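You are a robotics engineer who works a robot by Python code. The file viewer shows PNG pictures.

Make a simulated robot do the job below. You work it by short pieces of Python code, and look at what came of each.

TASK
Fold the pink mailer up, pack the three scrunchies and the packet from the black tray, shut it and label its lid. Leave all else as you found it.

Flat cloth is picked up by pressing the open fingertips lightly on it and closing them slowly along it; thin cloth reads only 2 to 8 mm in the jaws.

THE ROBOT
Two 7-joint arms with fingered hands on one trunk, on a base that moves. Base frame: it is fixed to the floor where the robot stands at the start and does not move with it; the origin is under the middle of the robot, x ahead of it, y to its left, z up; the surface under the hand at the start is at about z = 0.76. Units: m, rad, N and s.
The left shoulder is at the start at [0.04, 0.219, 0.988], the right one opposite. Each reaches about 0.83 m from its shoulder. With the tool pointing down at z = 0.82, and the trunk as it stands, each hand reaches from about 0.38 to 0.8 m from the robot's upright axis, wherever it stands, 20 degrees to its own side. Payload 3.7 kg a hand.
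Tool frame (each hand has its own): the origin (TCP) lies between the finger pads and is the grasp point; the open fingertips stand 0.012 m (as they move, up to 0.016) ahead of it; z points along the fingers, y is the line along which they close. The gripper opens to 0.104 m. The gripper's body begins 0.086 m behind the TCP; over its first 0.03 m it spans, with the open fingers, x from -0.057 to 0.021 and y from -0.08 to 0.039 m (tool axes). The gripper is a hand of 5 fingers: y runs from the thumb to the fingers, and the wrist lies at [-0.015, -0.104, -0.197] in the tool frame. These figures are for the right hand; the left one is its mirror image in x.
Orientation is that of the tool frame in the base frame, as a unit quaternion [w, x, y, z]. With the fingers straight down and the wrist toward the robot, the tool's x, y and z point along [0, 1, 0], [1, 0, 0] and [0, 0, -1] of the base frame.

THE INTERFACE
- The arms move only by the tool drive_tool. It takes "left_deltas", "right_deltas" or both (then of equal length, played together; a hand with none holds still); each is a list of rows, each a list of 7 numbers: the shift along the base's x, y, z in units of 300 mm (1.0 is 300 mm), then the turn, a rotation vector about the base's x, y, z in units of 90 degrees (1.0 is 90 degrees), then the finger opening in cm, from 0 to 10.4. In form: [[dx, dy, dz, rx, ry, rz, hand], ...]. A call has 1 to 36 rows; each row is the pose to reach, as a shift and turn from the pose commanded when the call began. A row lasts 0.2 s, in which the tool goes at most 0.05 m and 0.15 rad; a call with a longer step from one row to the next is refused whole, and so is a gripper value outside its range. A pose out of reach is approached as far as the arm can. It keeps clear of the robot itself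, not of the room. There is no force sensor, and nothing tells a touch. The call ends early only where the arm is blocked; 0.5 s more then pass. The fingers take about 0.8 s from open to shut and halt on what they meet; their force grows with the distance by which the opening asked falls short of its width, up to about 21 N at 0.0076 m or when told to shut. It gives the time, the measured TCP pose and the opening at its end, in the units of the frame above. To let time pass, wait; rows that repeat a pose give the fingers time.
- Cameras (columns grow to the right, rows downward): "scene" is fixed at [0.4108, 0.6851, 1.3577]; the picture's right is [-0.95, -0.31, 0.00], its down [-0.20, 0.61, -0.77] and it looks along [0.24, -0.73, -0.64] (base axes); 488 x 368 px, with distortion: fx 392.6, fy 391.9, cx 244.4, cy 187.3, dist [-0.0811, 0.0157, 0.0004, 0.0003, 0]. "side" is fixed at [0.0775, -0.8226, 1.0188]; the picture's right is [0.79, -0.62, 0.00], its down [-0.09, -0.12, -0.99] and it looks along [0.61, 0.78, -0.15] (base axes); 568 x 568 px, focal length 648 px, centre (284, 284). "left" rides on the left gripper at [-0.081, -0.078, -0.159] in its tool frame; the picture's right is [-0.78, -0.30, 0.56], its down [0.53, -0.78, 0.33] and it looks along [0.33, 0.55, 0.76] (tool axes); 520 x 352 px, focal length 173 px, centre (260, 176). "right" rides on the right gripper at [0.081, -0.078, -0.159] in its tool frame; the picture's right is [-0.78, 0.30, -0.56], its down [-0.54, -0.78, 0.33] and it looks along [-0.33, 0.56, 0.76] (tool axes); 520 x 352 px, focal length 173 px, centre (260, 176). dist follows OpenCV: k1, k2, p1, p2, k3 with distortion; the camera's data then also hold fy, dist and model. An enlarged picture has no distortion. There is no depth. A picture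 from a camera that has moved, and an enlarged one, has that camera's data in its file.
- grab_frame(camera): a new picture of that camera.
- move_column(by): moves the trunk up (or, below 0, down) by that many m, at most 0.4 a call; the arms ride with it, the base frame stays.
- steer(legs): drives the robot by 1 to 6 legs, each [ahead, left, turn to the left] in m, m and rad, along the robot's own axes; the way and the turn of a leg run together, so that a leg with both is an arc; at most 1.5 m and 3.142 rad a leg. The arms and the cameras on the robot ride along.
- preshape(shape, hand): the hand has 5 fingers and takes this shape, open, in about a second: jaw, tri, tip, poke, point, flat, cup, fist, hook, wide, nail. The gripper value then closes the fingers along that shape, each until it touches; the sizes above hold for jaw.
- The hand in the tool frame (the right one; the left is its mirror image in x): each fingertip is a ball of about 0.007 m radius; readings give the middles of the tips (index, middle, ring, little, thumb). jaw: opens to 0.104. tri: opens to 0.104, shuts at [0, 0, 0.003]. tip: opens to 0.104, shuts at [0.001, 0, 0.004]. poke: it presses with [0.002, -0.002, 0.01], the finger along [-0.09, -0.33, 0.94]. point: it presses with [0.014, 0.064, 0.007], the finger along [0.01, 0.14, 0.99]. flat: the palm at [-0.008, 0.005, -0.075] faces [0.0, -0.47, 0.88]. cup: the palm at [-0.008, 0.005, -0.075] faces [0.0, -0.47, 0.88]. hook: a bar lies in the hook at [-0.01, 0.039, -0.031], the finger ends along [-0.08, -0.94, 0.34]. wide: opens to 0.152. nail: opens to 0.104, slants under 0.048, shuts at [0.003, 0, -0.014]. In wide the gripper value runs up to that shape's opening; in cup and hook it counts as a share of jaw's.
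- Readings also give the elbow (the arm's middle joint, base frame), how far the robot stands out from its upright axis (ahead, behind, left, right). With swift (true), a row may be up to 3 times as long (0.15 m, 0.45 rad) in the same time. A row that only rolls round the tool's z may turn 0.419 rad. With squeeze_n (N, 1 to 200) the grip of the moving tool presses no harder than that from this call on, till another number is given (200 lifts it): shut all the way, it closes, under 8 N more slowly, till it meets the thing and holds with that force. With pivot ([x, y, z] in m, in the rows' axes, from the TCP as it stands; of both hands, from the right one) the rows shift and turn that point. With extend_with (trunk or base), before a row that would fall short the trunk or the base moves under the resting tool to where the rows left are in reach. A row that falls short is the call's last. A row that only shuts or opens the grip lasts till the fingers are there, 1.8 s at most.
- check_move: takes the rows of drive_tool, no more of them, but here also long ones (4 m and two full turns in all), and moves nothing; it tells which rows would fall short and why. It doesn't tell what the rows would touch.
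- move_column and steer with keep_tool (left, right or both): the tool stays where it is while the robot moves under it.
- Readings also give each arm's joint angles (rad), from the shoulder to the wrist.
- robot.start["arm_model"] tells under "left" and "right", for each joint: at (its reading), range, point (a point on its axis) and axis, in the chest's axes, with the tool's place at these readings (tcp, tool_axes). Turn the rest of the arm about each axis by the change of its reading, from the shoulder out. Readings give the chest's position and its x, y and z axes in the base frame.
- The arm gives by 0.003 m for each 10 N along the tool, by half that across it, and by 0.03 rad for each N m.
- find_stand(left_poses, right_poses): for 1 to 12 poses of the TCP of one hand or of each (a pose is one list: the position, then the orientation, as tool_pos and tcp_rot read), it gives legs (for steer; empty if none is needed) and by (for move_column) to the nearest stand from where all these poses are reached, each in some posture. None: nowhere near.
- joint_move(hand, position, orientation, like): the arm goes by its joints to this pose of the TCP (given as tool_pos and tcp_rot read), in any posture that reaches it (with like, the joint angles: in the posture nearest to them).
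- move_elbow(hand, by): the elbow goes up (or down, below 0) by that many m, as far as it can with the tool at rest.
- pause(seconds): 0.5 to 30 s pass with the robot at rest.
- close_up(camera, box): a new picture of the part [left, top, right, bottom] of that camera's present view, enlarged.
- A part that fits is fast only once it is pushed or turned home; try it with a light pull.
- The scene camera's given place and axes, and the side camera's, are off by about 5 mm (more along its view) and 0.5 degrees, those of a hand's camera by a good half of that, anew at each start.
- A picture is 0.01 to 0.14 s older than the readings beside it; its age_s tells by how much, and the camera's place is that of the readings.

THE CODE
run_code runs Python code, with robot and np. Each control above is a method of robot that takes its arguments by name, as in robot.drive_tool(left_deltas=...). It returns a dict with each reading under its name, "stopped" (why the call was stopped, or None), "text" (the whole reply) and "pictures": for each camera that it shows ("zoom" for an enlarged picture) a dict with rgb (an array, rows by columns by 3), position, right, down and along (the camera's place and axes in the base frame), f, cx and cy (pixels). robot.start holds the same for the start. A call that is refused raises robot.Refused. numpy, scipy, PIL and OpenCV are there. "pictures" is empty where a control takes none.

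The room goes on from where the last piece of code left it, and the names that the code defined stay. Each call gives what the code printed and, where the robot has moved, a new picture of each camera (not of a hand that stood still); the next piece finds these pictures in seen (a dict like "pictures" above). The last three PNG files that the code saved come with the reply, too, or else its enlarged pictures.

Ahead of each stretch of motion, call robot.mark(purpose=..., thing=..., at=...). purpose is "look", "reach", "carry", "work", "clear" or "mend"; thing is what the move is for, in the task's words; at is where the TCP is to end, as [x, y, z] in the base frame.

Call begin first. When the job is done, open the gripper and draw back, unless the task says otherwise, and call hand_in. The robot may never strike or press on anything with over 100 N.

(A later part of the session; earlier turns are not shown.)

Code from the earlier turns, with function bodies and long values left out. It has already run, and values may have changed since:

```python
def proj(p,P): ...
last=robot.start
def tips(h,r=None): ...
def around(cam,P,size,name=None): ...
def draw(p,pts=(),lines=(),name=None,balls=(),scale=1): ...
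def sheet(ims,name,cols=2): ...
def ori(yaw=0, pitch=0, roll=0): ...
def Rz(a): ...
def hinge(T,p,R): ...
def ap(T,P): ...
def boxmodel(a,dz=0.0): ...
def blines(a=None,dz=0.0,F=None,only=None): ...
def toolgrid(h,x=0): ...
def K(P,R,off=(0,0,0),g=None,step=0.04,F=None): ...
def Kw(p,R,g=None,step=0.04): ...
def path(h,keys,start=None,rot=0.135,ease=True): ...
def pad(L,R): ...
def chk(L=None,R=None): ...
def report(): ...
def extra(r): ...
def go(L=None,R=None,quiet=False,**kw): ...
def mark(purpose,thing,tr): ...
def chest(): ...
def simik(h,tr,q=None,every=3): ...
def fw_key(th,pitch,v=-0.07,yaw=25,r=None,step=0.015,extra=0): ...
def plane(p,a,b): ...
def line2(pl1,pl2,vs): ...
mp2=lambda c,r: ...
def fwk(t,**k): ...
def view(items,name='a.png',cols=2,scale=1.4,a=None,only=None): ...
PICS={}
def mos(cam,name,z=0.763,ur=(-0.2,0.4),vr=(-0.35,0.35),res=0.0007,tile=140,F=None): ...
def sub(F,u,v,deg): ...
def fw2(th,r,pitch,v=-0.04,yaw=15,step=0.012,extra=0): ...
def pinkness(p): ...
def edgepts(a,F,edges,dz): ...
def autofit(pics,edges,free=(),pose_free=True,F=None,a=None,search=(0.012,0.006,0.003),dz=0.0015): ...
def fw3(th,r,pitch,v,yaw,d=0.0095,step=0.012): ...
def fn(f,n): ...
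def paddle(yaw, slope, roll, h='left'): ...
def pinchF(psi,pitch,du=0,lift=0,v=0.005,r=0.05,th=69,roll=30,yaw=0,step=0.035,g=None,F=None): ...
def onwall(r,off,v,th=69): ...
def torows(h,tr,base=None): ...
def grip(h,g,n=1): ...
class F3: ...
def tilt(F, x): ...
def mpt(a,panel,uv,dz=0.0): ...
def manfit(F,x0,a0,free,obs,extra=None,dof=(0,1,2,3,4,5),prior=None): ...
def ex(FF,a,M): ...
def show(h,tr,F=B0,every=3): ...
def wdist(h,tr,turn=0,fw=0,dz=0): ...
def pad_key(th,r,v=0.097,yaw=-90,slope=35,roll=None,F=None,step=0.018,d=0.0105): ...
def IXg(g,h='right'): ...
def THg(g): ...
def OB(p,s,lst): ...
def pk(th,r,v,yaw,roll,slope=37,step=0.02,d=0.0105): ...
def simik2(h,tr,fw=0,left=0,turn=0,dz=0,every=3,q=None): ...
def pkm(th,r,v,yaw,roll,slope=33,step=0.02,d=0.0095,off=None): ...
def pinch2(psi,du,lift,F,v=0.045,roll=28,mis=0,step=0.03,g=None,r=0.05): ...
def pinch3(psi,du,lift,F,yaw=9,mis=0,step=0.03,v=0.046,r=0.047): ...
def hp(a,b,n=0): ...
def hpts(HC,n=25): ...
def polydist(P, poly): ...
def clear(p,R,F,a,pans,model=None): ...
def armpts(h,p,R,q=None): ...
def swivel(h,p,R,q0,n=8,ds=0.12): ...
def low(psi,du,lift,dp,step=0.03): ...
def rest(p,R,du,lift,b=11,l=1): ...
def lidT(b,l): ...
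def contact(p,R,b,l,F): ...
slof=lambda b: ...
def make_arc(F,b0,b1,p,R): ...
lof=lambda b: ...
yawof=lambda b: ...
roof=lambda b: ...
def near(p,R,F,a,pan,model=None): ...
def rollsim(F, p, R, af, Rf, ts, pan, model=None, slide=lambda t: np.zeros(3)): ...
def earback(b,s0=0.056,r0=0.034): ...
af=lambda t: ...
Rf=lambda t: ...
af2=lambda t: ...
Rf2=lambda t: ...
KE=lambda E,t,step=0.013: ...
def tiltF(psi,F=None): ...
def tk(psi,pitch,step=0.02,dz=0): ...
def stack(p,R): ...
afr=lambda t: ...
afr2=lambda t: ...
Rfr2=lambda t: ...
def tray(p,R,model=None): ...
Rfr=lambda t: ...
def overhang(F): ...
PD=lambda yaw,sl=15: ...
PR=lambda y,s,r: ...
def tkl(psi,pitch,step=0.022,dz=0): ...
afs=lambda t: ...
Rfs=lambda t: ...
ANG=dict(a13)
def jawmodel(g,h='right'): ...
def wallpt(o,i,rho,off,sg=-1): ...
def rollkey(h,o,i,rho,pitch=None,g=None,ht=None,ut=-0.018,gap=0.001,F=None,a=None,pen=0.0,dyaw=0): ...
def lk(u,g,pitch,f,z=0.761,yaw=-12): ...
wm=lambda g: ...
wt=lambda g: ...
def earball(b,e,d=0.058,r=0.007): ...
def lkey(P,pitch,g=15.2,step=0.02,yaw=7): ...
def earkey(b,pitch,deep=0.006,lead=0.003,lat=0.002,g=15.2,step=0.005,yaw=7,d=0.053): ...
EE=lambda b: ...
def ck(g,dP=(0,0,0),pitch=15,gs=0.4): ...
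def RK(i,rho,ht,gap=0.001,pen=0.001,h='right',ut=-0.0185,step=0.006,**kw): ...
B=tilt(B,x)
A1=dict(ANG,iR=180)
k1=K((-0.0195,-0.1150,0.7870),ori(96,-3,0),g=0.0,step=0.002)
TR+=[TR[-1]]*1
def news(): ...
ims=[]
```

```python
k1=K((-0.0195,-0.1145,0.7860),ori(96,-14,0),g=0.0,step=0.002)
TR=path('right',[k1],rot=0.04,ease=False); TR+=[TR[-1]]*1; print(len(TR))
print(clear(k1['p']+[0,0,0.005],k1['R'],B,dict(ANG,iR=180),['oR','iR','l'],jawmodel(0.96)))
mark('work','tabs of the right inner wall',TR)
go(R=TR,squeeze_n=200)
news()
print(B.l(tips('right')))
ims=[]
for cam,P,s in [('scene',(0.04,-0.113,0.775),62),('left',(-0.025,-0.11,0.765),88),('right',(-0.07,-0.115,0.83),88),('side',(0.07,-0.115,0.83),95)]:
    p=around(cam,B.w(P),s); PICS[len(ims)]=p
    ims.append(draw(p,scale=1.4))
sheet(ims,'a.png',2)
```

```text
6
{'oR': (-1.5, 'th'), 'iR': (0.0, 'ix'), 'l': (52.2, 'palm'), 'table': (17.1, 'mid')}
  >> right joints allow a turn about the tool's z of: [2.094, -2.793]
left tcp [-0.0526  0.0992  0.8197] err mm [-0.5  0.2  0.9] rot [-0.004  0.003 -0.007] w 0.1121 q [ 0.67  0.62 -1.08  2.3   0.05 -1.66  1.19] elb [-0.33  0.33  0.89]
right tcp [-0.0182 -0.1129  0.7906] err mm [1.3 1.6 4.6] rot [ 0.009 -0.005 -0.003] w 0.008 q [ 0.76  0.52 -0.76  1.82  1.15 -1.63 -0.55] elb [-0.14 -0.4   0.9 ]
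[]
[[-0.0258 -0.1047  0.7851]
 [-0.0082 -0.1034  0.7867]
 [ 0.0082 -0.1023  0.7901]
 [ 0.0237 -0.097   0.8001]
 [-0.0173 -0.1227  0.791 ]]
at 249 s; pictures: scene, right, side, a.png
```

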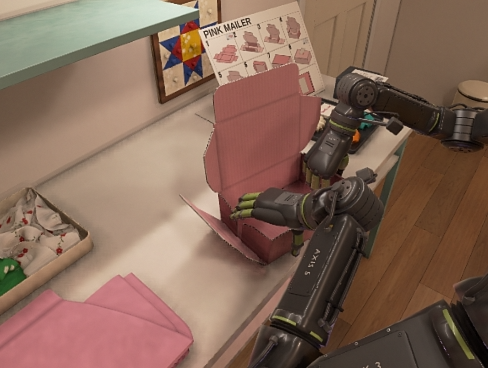

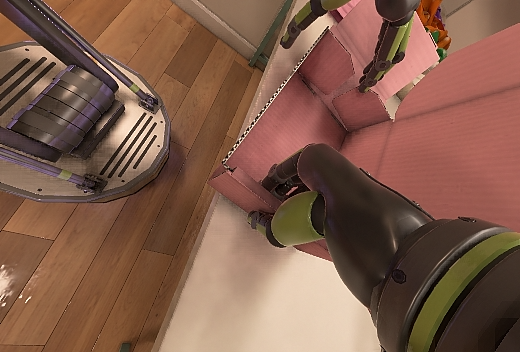

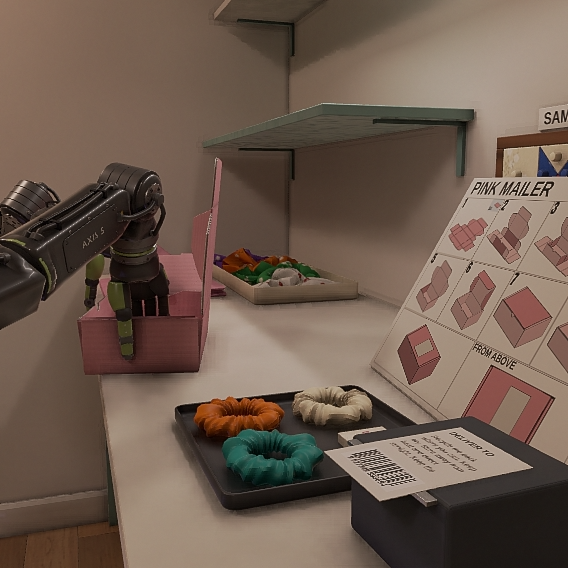

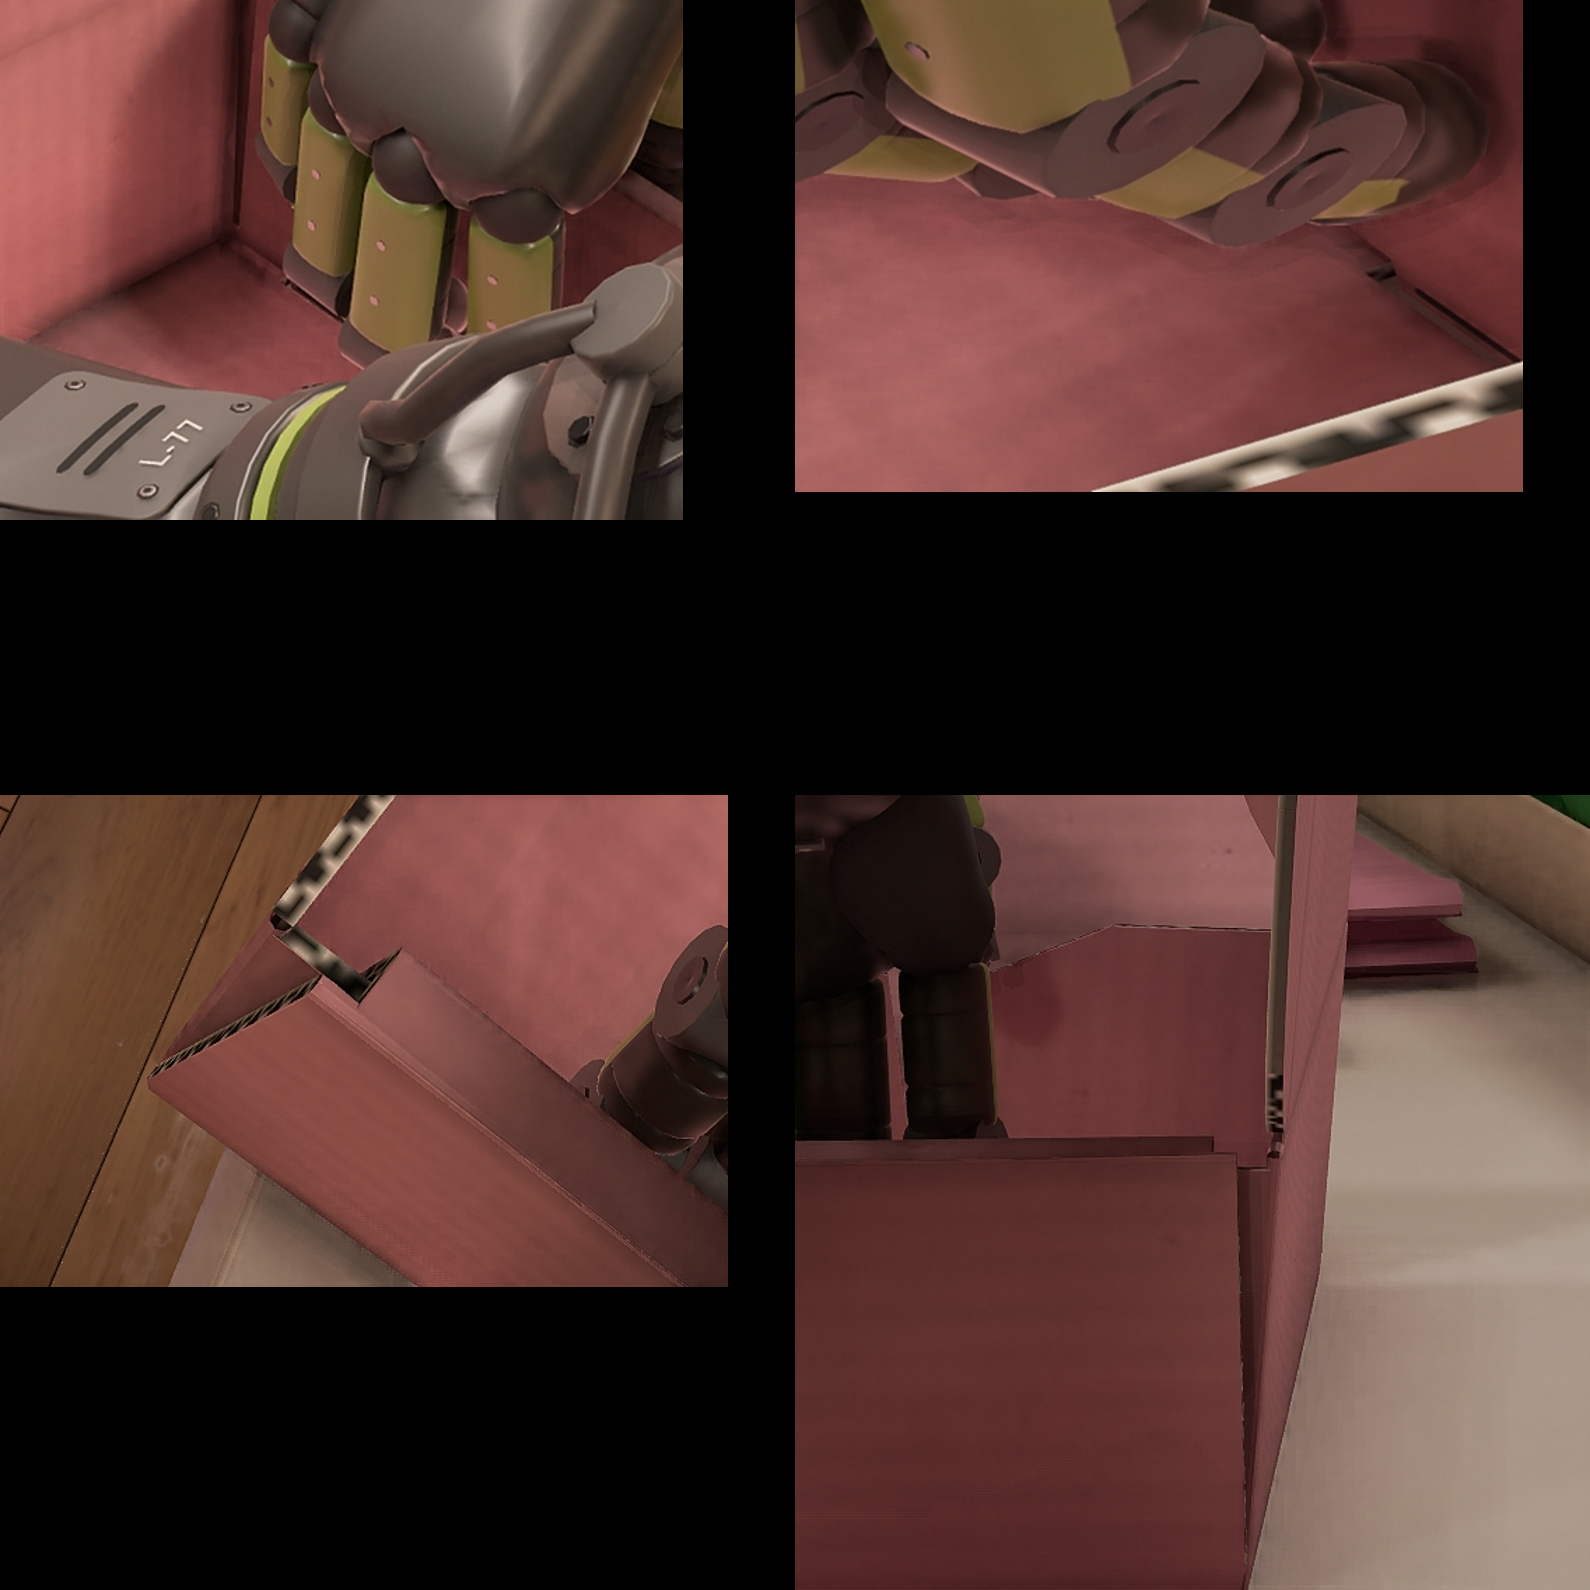

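```python
def enh(p,scale=2):
    a=p['rgb'].astype(float); lo,hi=np.percentile(a,1),np.percentile(a,97); q=dict(p); q['rgb']=(np.clip((a-lo)/(hi-lo),0,1)**0.7*255); return q
pL=around('left',B.w((-0.033,-0.112,0.764)),44); pS=around('scene',B.w((0.05,-0.112,0.765)),36)
def cross(P,d=0.003): return [B.w(np.array([P,np.array(P)+e])) for e in ([d,0,0],[0,d,0],[0,0,d])]
sheet([draw(enh(pL),scale=1.5),draw(enh(pL),lines=cross((-0.0245,-0.111,0.763)),scale=1.5),draw(enh(pS),scale=1.5),draw(enh(pS),lines=cross((0.056,-0.111,0.763)),scale=1.5)],'a.png',2)
for p,P in((pL,(-0.0245,-0.111,0.763)),(pS,(0.056,-0.111,0.763))):
    c=proj(p,B.w(P)); print(c*1.5,[np.round((proj(p,B.w(np.array(P)+0.001*np.eye(3)[j]))-c)*1.5,1) for j in range(3)])
```

```text
[469.5109 191.8537] [array([-17.9, -12.6]), array([-30.5,  10.2]), array([  4.5, -13.9])]
[325.5927 280.5914] [array([-5.9, -4.2]), array([-6. ,  3.2]), array([ 0.9, -6.5])]
at 249 s; pictures: a.png
```

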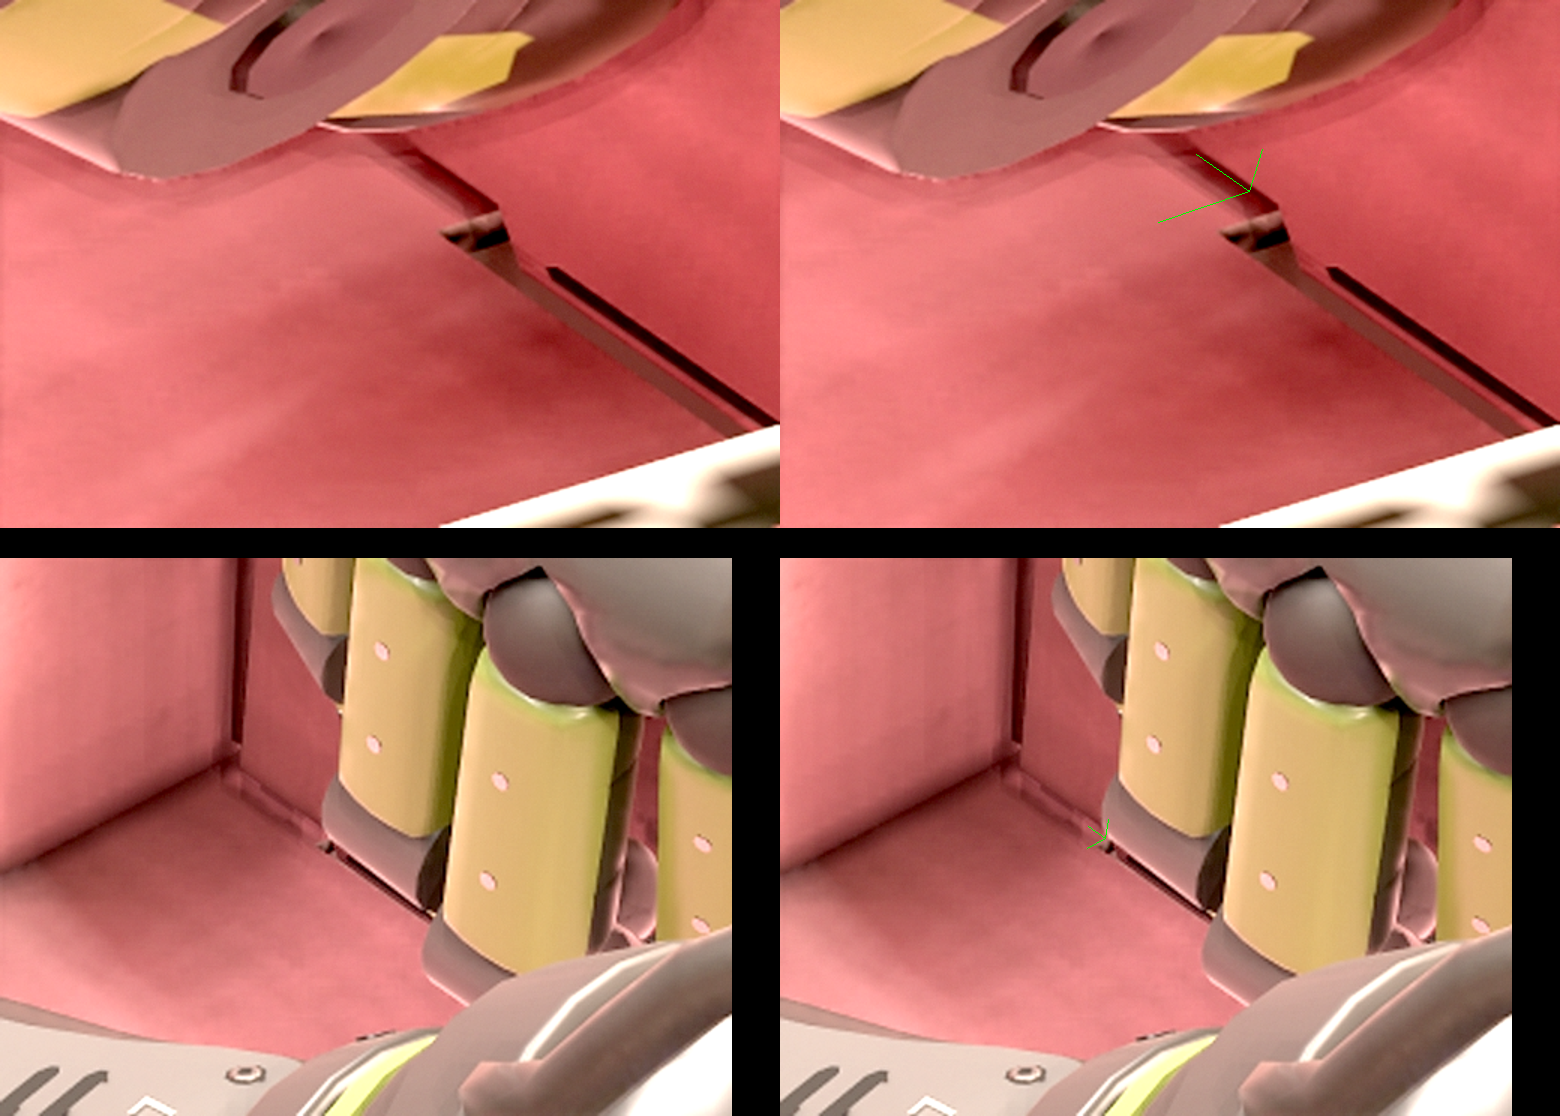

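```python
ANG.update(iR=180,oR=90,ebR=90,efR=90)
view([('scene',(0.0,0.125,0.80),130),('side',(0.0,-0.12,0.80),170),('left',(0.0,0.1,0.80),170),('right',(0.0,0.0,0.81),260)],a=ANG,only=['floor','b','f','l','ebL','efL','iL','slotL1','slotL-1'])
```

```text
at 249 s; pictures: a.png
```

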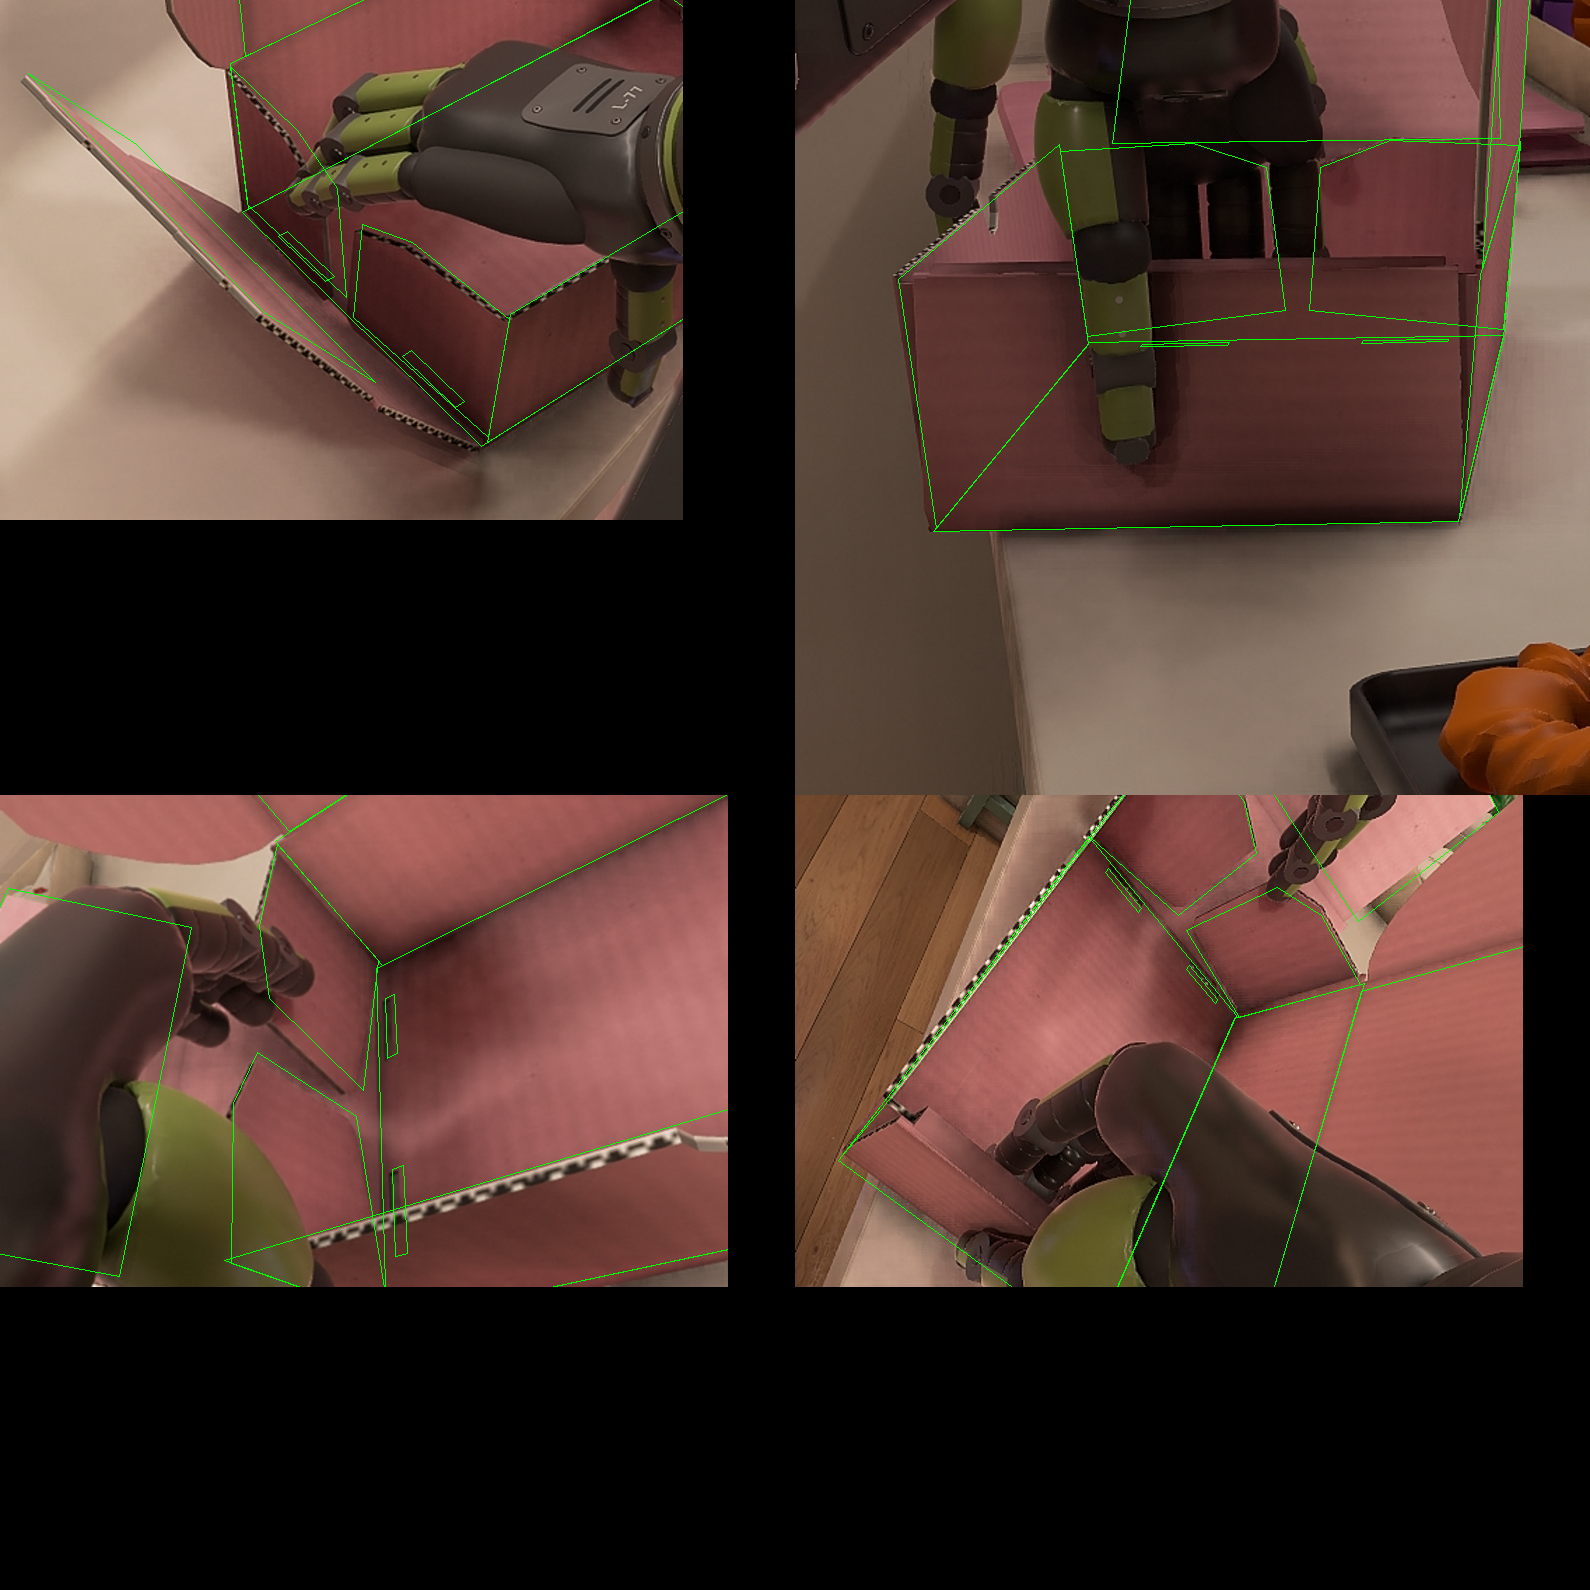

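```python
B=tilt(B,np.array([0.0,0.0012,0,0,0,0])); ANG.update(f=83.3,b=83.5,ebL=84.5,efL=84)
def eartop(which,ang,e,d=0.044,r=0.0065):
    a=dict(ANG); a['b' if which=='b' else 'f']=ang; a['e'+which+'L']=e; sg=1 if which=='b' else -1
    T=boxmodel(a)['e'+which+'L'][0]; hh=0.0725-d*0.003/0.0475
    return ap(T,[sg*(0.076+hh+r),0.1165+d,0])
P0=eartop('b',83.5,84.5); print(P0,eartop('b',90,88.5))
er=np.array([-0.001,-0.001-0.001,0.002])
ks=[lkey([0.012,0.122,0.848],14,g=13.2,step=0.012,yaw=13),lkey(P0+[0,0,0.005],14,g=14,step=0.012,yaw=13)]
for k in ks: k['gs']=1.2
TL=path('left',ks); print(len(TL))
kR=K((-0.0195,-0.1150,0.7880),ori(96,-14,0),g=0.0,step=0.002); TR=path('right',[kR],ease=False)
mark('reach','left back ear of the pink mailer',TL)
go(L=TL,R=TR,squeeze_n=9); news()
print(np.array(last['left_fingertips'])); print(B.l(tips('left')))
ims=[]
for cam,P,s in [('scene',(0.03,0.12,0.84),90),('right',(0.03,0.12,0.84),90),('left',(0.035,0.12,0.84),80),('side',(0.07,-0.115,0.83),95)]:
    p=around(cam,B.w(P),s); PICS[len(ims)]=p
    ims.append(draw(p,lines=blines(ANG,only=['ebL','f','efL','b']) if cam!='side' else (),balls=[(t,0.0065) for t in tips('left')[:3]],scale=1.4))
sheet(ims,'a.png',2)
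```

```text
[0.0411 0.1207 0.8422] [0.032  0.1177 0.8377]
ball [0.012 0.122 0.848] thumb [-0.1208  0.08    0.8128]
ball [0.0411 0.1207 0.8472] thumb [-0.1     0.0765  0.8107]
5
  >> left joints allow a turn about the tool's z of: [4.538, -0.524]
  >> right joints allow a turn about the tool's z of: [2.094, -2.793]
left tcp [-0.027   0.0945  0.8202] err mm [-1.8 -1.3  1.3] rot [ 0.004  0.002 -0.003] w 0.1409 q [ 0.71  0.57 -1.05  2.2   0.1  -1.64  1.16] elb [-0.31  0.32  0.9 ]
right tcp [-0.0182 -0.1139  0.7906] err mm [1.3 1.1 2.6] rot [ 0.004 -0.004 -0.001] w 0.0084 q [ 0.76  0.52 -0.76  1.81  1.15 -1.63 -0.55] elb [-0.14 -0.4   0.9 ]
[]
[[-0.0057  0.076  -0.0086]
 [ 0.0115  0.0769 -0.0082]
 [ 0.0284  0.0776 -0.012 ]
 [ 0.0441  0.0719 -0.0309]
 [ 0.0007 -0.0776 -0.0095]]
[[ 0.0442  0.1048  0.8468]
 [ 0.0413  0.1218  0.8467]
 [ 0.0373  0.1382  0.8506]
 [ 0.024   0.1512  0.8677]
 [-0.1028  0.078   0.8107]]
at 251 s; pictures: scene, left, side, a.png
```

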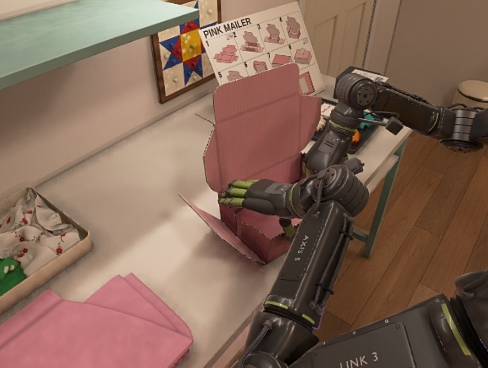

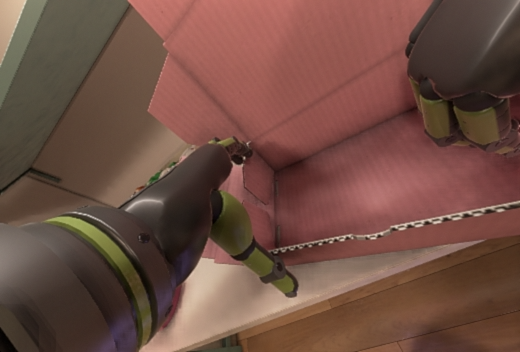

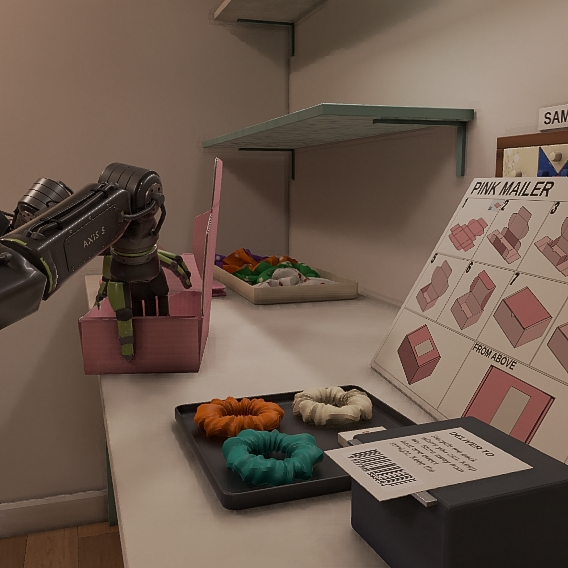

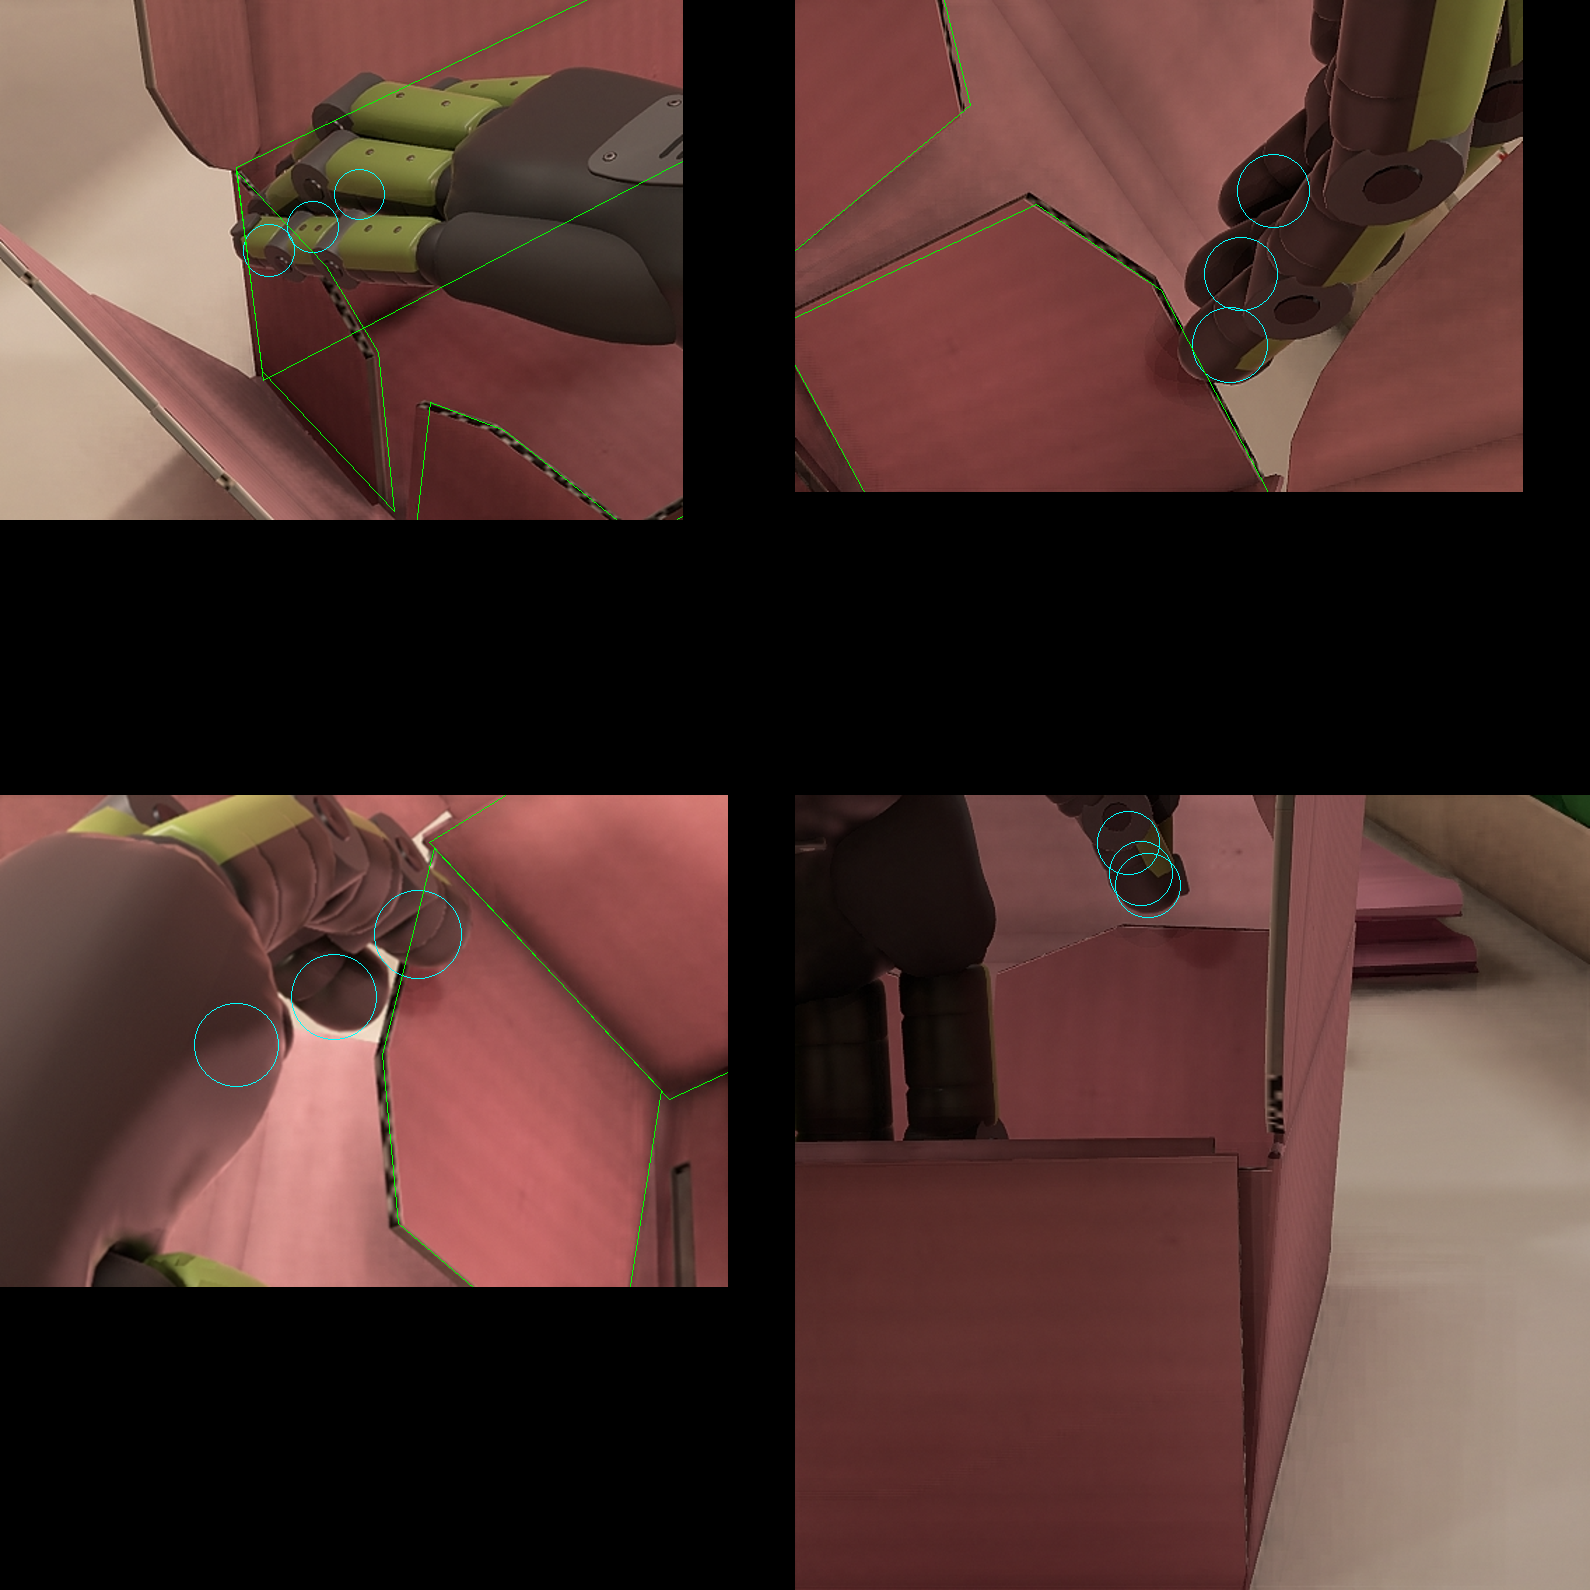

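```python
P1=eartop('b',89,88)
ks=[lkey(P0+[0,0,-0.002],14,g=14,step=0.004,yaw=13),lkey(P0+[-0.001,0,-0.004],14,g=14,step=0.002,yaw=13),lkey(P1+[0,0,-0.0045],14,g=14,step=0.003,yaw=13)]
TL=path('left',ks); print(len(TL))
mark('work','back wall of the pink mailer, by its left ear',TL)
go(L=TL); news()
print(B.l(tips('left')))
A1=dict(ANG,b=89,ebL=88)
ims=[]
for cam,P,s in [('scene',(0.0,0.12,0.82),130),('right',(0.0,0.12,0.82),130),('left',(-0.03,-0.11,0.765),60),('side',(0.07,-0.115,0.83),95)]:
    p=around(cam,B.w(P),s); PICS[len(ims)]=p
    ims.append(draw(p,lines=blines(A1,only=['ebL','f','efL','b']) if cam in('scene','right') else (),scale=1.4))
sheet(ims,'a.png',2)
```

```text
ball [0.0411 0.1207 0.8402] thumb [-0.1     0.0765  0.8037]
ball [0.0401 0.1207 0.8382] thumb [-0.101   0.0765  0.8017]
ball [0.0334 0.118  0.834 ] thumb [-0.1078  0.0739  0.7975]
6
  >> left joints allow a turn about the tool's z of: [4.538, -0.524]
left tcp [-0.0333  0.0916  0.8099] err mm [-0.3 -1.6  4.2] rot [ 0.004 -0.013  0.001] w 0.1411 q [ 0.67  0.57 -1.08  2.21  0.04 -1.62  1.18] elb [-0.32  0.32  0.89]
right tcp [-0.0182 -0.1142  0.7904] err mm [1.3 0.8 2.4] rot [ 0.004 -0.004 -0.001] w 0.0094 q [ 0.76  0.52 -0.76  1.81  1.15 -1.63 -0.55] elb [-0.14 -0.4   0.9 ]
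[]
[[ 0.0374  0.1021  0.8376]
 [ 0.0375  0.1192  0.8392]
 [ 0.0304  0.1355  0.8413]
 [ 0.0168  0.1484  0.8582]
 [-0.1084  0.0739  0.8001]]
at 253 s; pictures: scene, left, side, a.png
```

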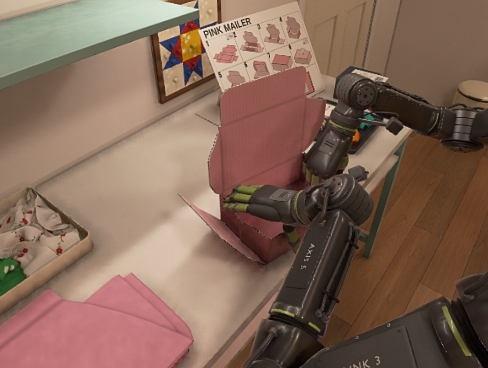

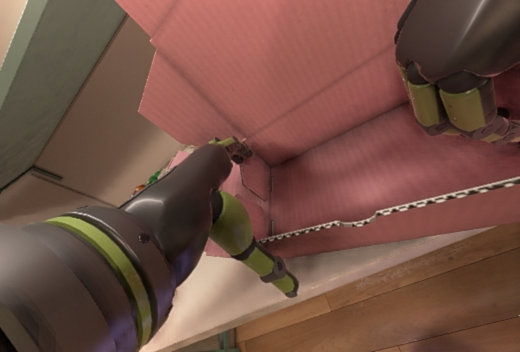

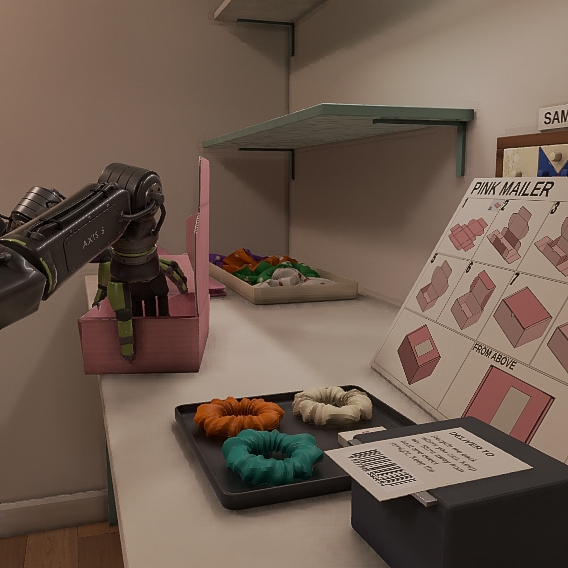

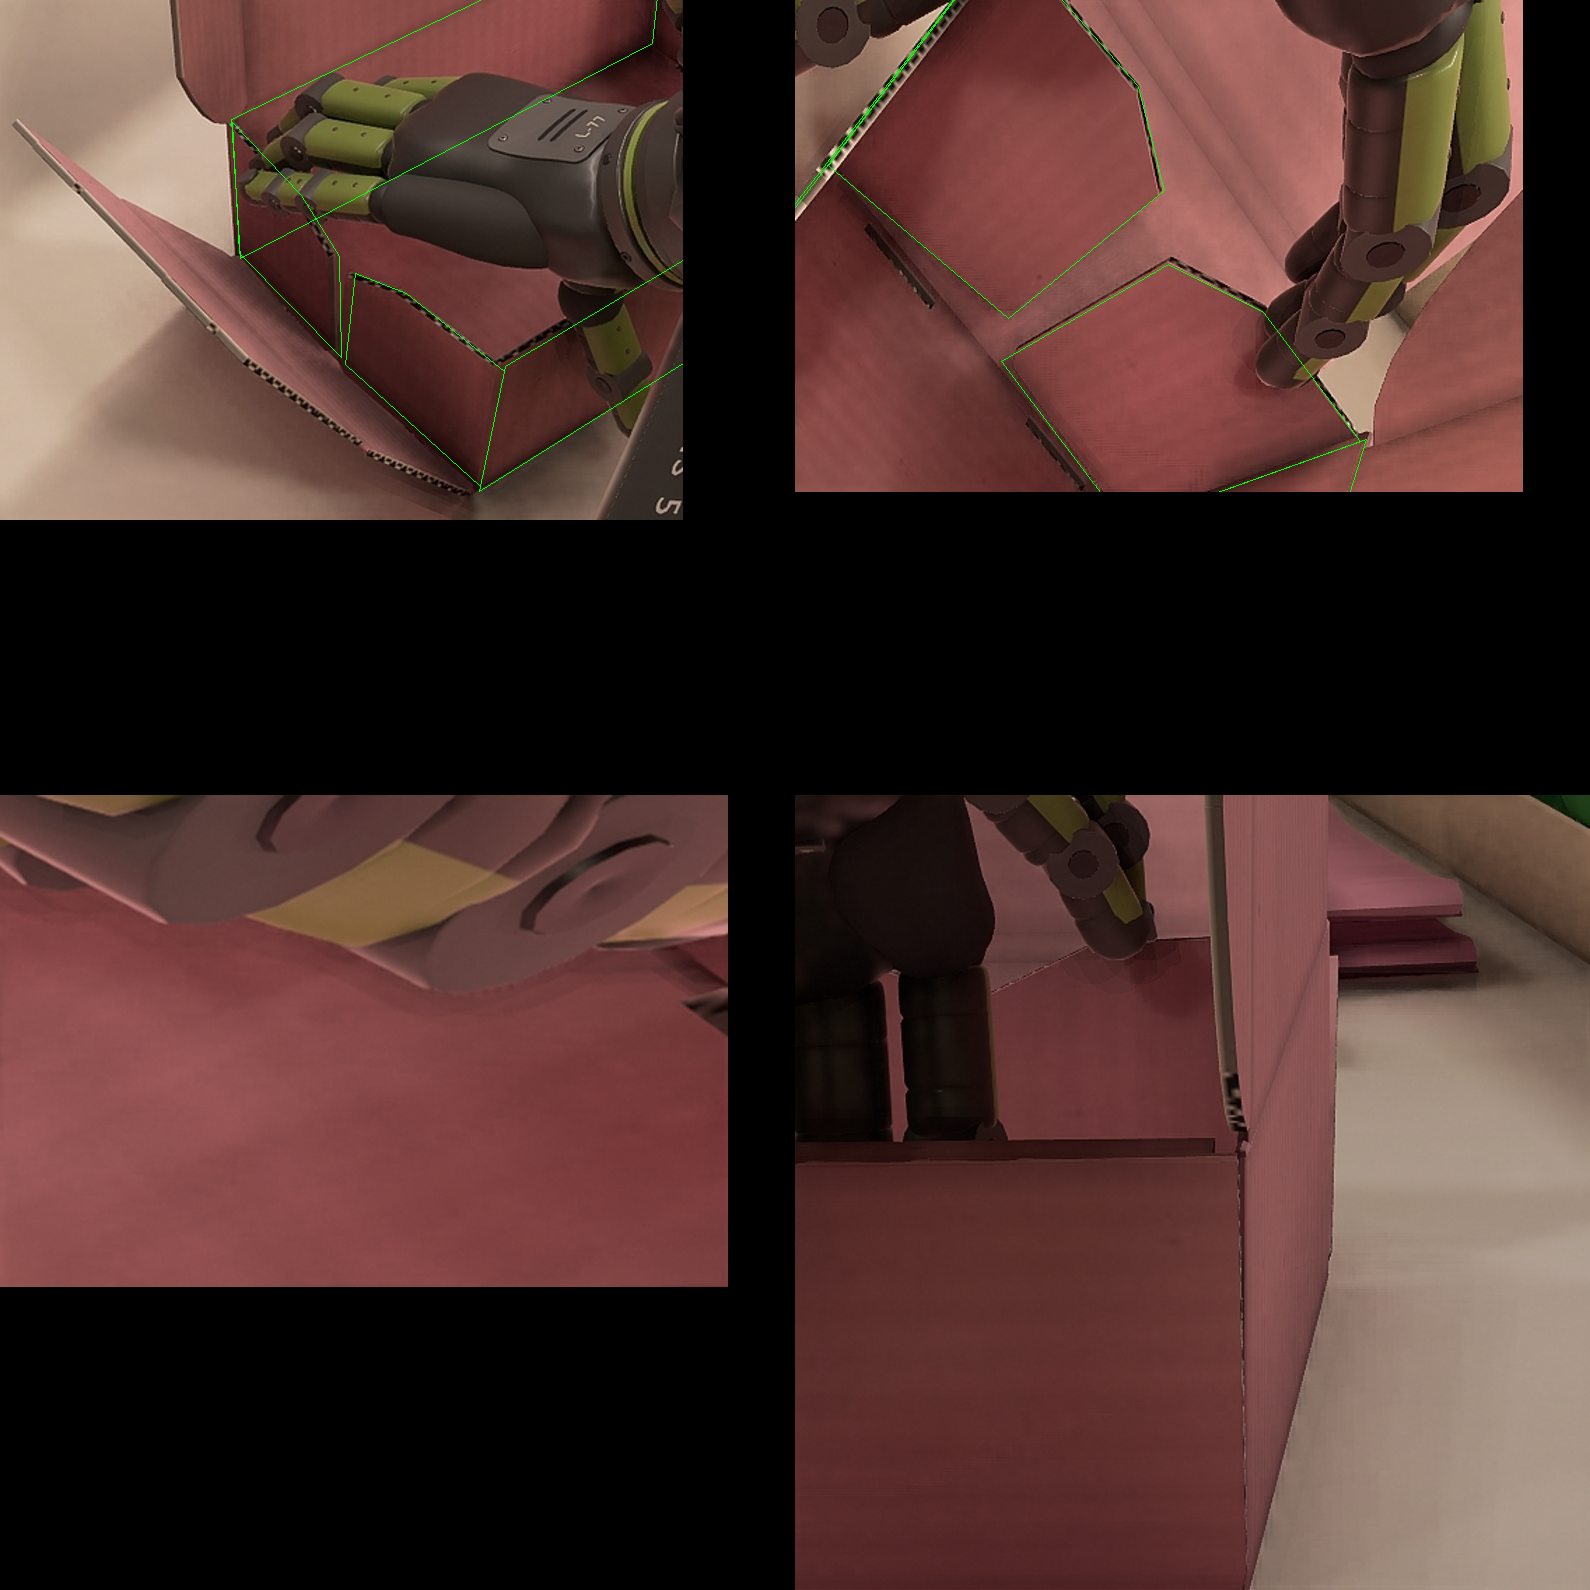

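```python
ANG.update(b=88.5,ebL=87.5)
P0=eartop('f',83.3,84); P1=eartop('f',89,88); print(P0,P1)
er=np.array([0.0,-0.002,0.002])
ks=[lkey([0.028,0.119,0.850],14,g=14,step=0.012,yaw=13),lkey(P0+[0.012,0,0.011],14,g=14,step=0.025,yaw=13),lkey(P0+[0,0,0.005],14,g=14,step=0.008,yaw=13),
    lkey(P0+[0,0,-0.002],14,g=14,step=0.004,yaw=13),lkey(P0+[0.001,0,-0.004],14,g=14,step=0.002,yaw=13),lkey(P1+[0,0,-0.0045],14,g=14,step=0.003,yaw=13)]
TL=path('left',ks); print(len(TL)); print(wdist('left',TL)); simik2('left',TL,every=5)
mark('work','front wall of the pink mailer, by its left ear',TL)
go(L=TL); news()
print(B.l(tips('left')))
A1=dict(ANG,f=89,efL=88)
ims=[]
for cam,P,s in [('scene',(0.0,0.12,0.82),130),('right',(0.0,0.12,0.82),130),('side',(-0.06,-0.115,0.83),95),('side',(0.07,-0.115,0.83),95)]:
    p=around(cam,B.w(P),s); PICS[len(ims)]=p
    ims.append(draw(p,lines=blines(A1,only=['ebL','f','efL','b']) if cam in('scene','right') else (),scale=1.4))
sheet(ims,'a.png',2)
```

```text
[-0.0414  0.1211  0.8423] [-0.0334  0.118   0.8385]
ball [0.028 0.119 0.85 ] thumb [-0.1131  0.0748  0.8135]
ball [-0.0294  0.1211  0.8533] thumb [-0.1706  0.0769  0.8168]
ball [-0.0414  0.1211  0.8473] thumb [-0.1826  0.0769  0.8108]
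ball [-0.0414  0.1211  0.8403] thumb [-0.1826  0.0769  0.8038]
ball [-0.0404  0.1211  0.8383] thumb [-0.1816  0.0769  0.8018]
ball [-0.0334  0.118   0.834 ] thumb [-0.1745  0.0739  0.7975]
12
[0.31  0.301 0.276 0.251 0.242 0.242 0.244 0.245 0.247 0.25  0.253 0.255]
0 [ 0.68  0.57 -1.06  2.21  0.07 -1.63  1.17] err 0.000 0.00 elb [-0.28  0.35  0.89] wr [-0.2   0.08  0.98] d 0.309
5 [ 0.58  0.66 -1.11  2.47 -0.02 -1.76  1.23] err 0.000 0.00 elb [-0.31  0.37  0.89] wr [-0.27  0.1   0.98] d 0.241
10 [ 0.55  0.65 -1.11  2.42 -0.05 -1.72  1.22] err 0.000 0.00 elb [-0.32  0.37  0.88] wr [-0.27  0.1   0.97] d 0.253
11 [ 0.55  0.65 -1.11  2.42 -0.05 -1.72  1.22] err 0.000 0.00 elb [-0.32  0.37  0.88] wr [-0.26  0.1   0.97] d 0.255
  >> left joints allow a turn about the tool's z of: [5.411, -0.349]
left tcp [-0.1022  0.0923  0.8085] err mm [-1.4 -0.9  2.8] rot [ 0.006 -0.01  -0.002] w 0.1406 q [ 0.59  0.65 -1.15  2.43 -0.05 -1.74  1.25] elb [-0.35  0.33  0.88]
right tcp [-0.0185 -0.1144  0.7903] err mm [1.  0.6 2.3] rot [ 0.003 -0.002  0.001] w 0.0093 q [ 0.76  0.52 -0.76  1.81  1.15 -1.63 -0.55] elb [-0.14 -0.4   0.9 ]
[]
[[-0.0313  0.1025  0.836 ]
 [-0.0324  0.1193  0.8355]
 [-0.0382  0.1359  0.8398]
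 [-0.0517  0.1489  0.8567]
 [-0.1779  0.075   0.7977]]
at 256 s; pictures: scene, left, side, a.png
```

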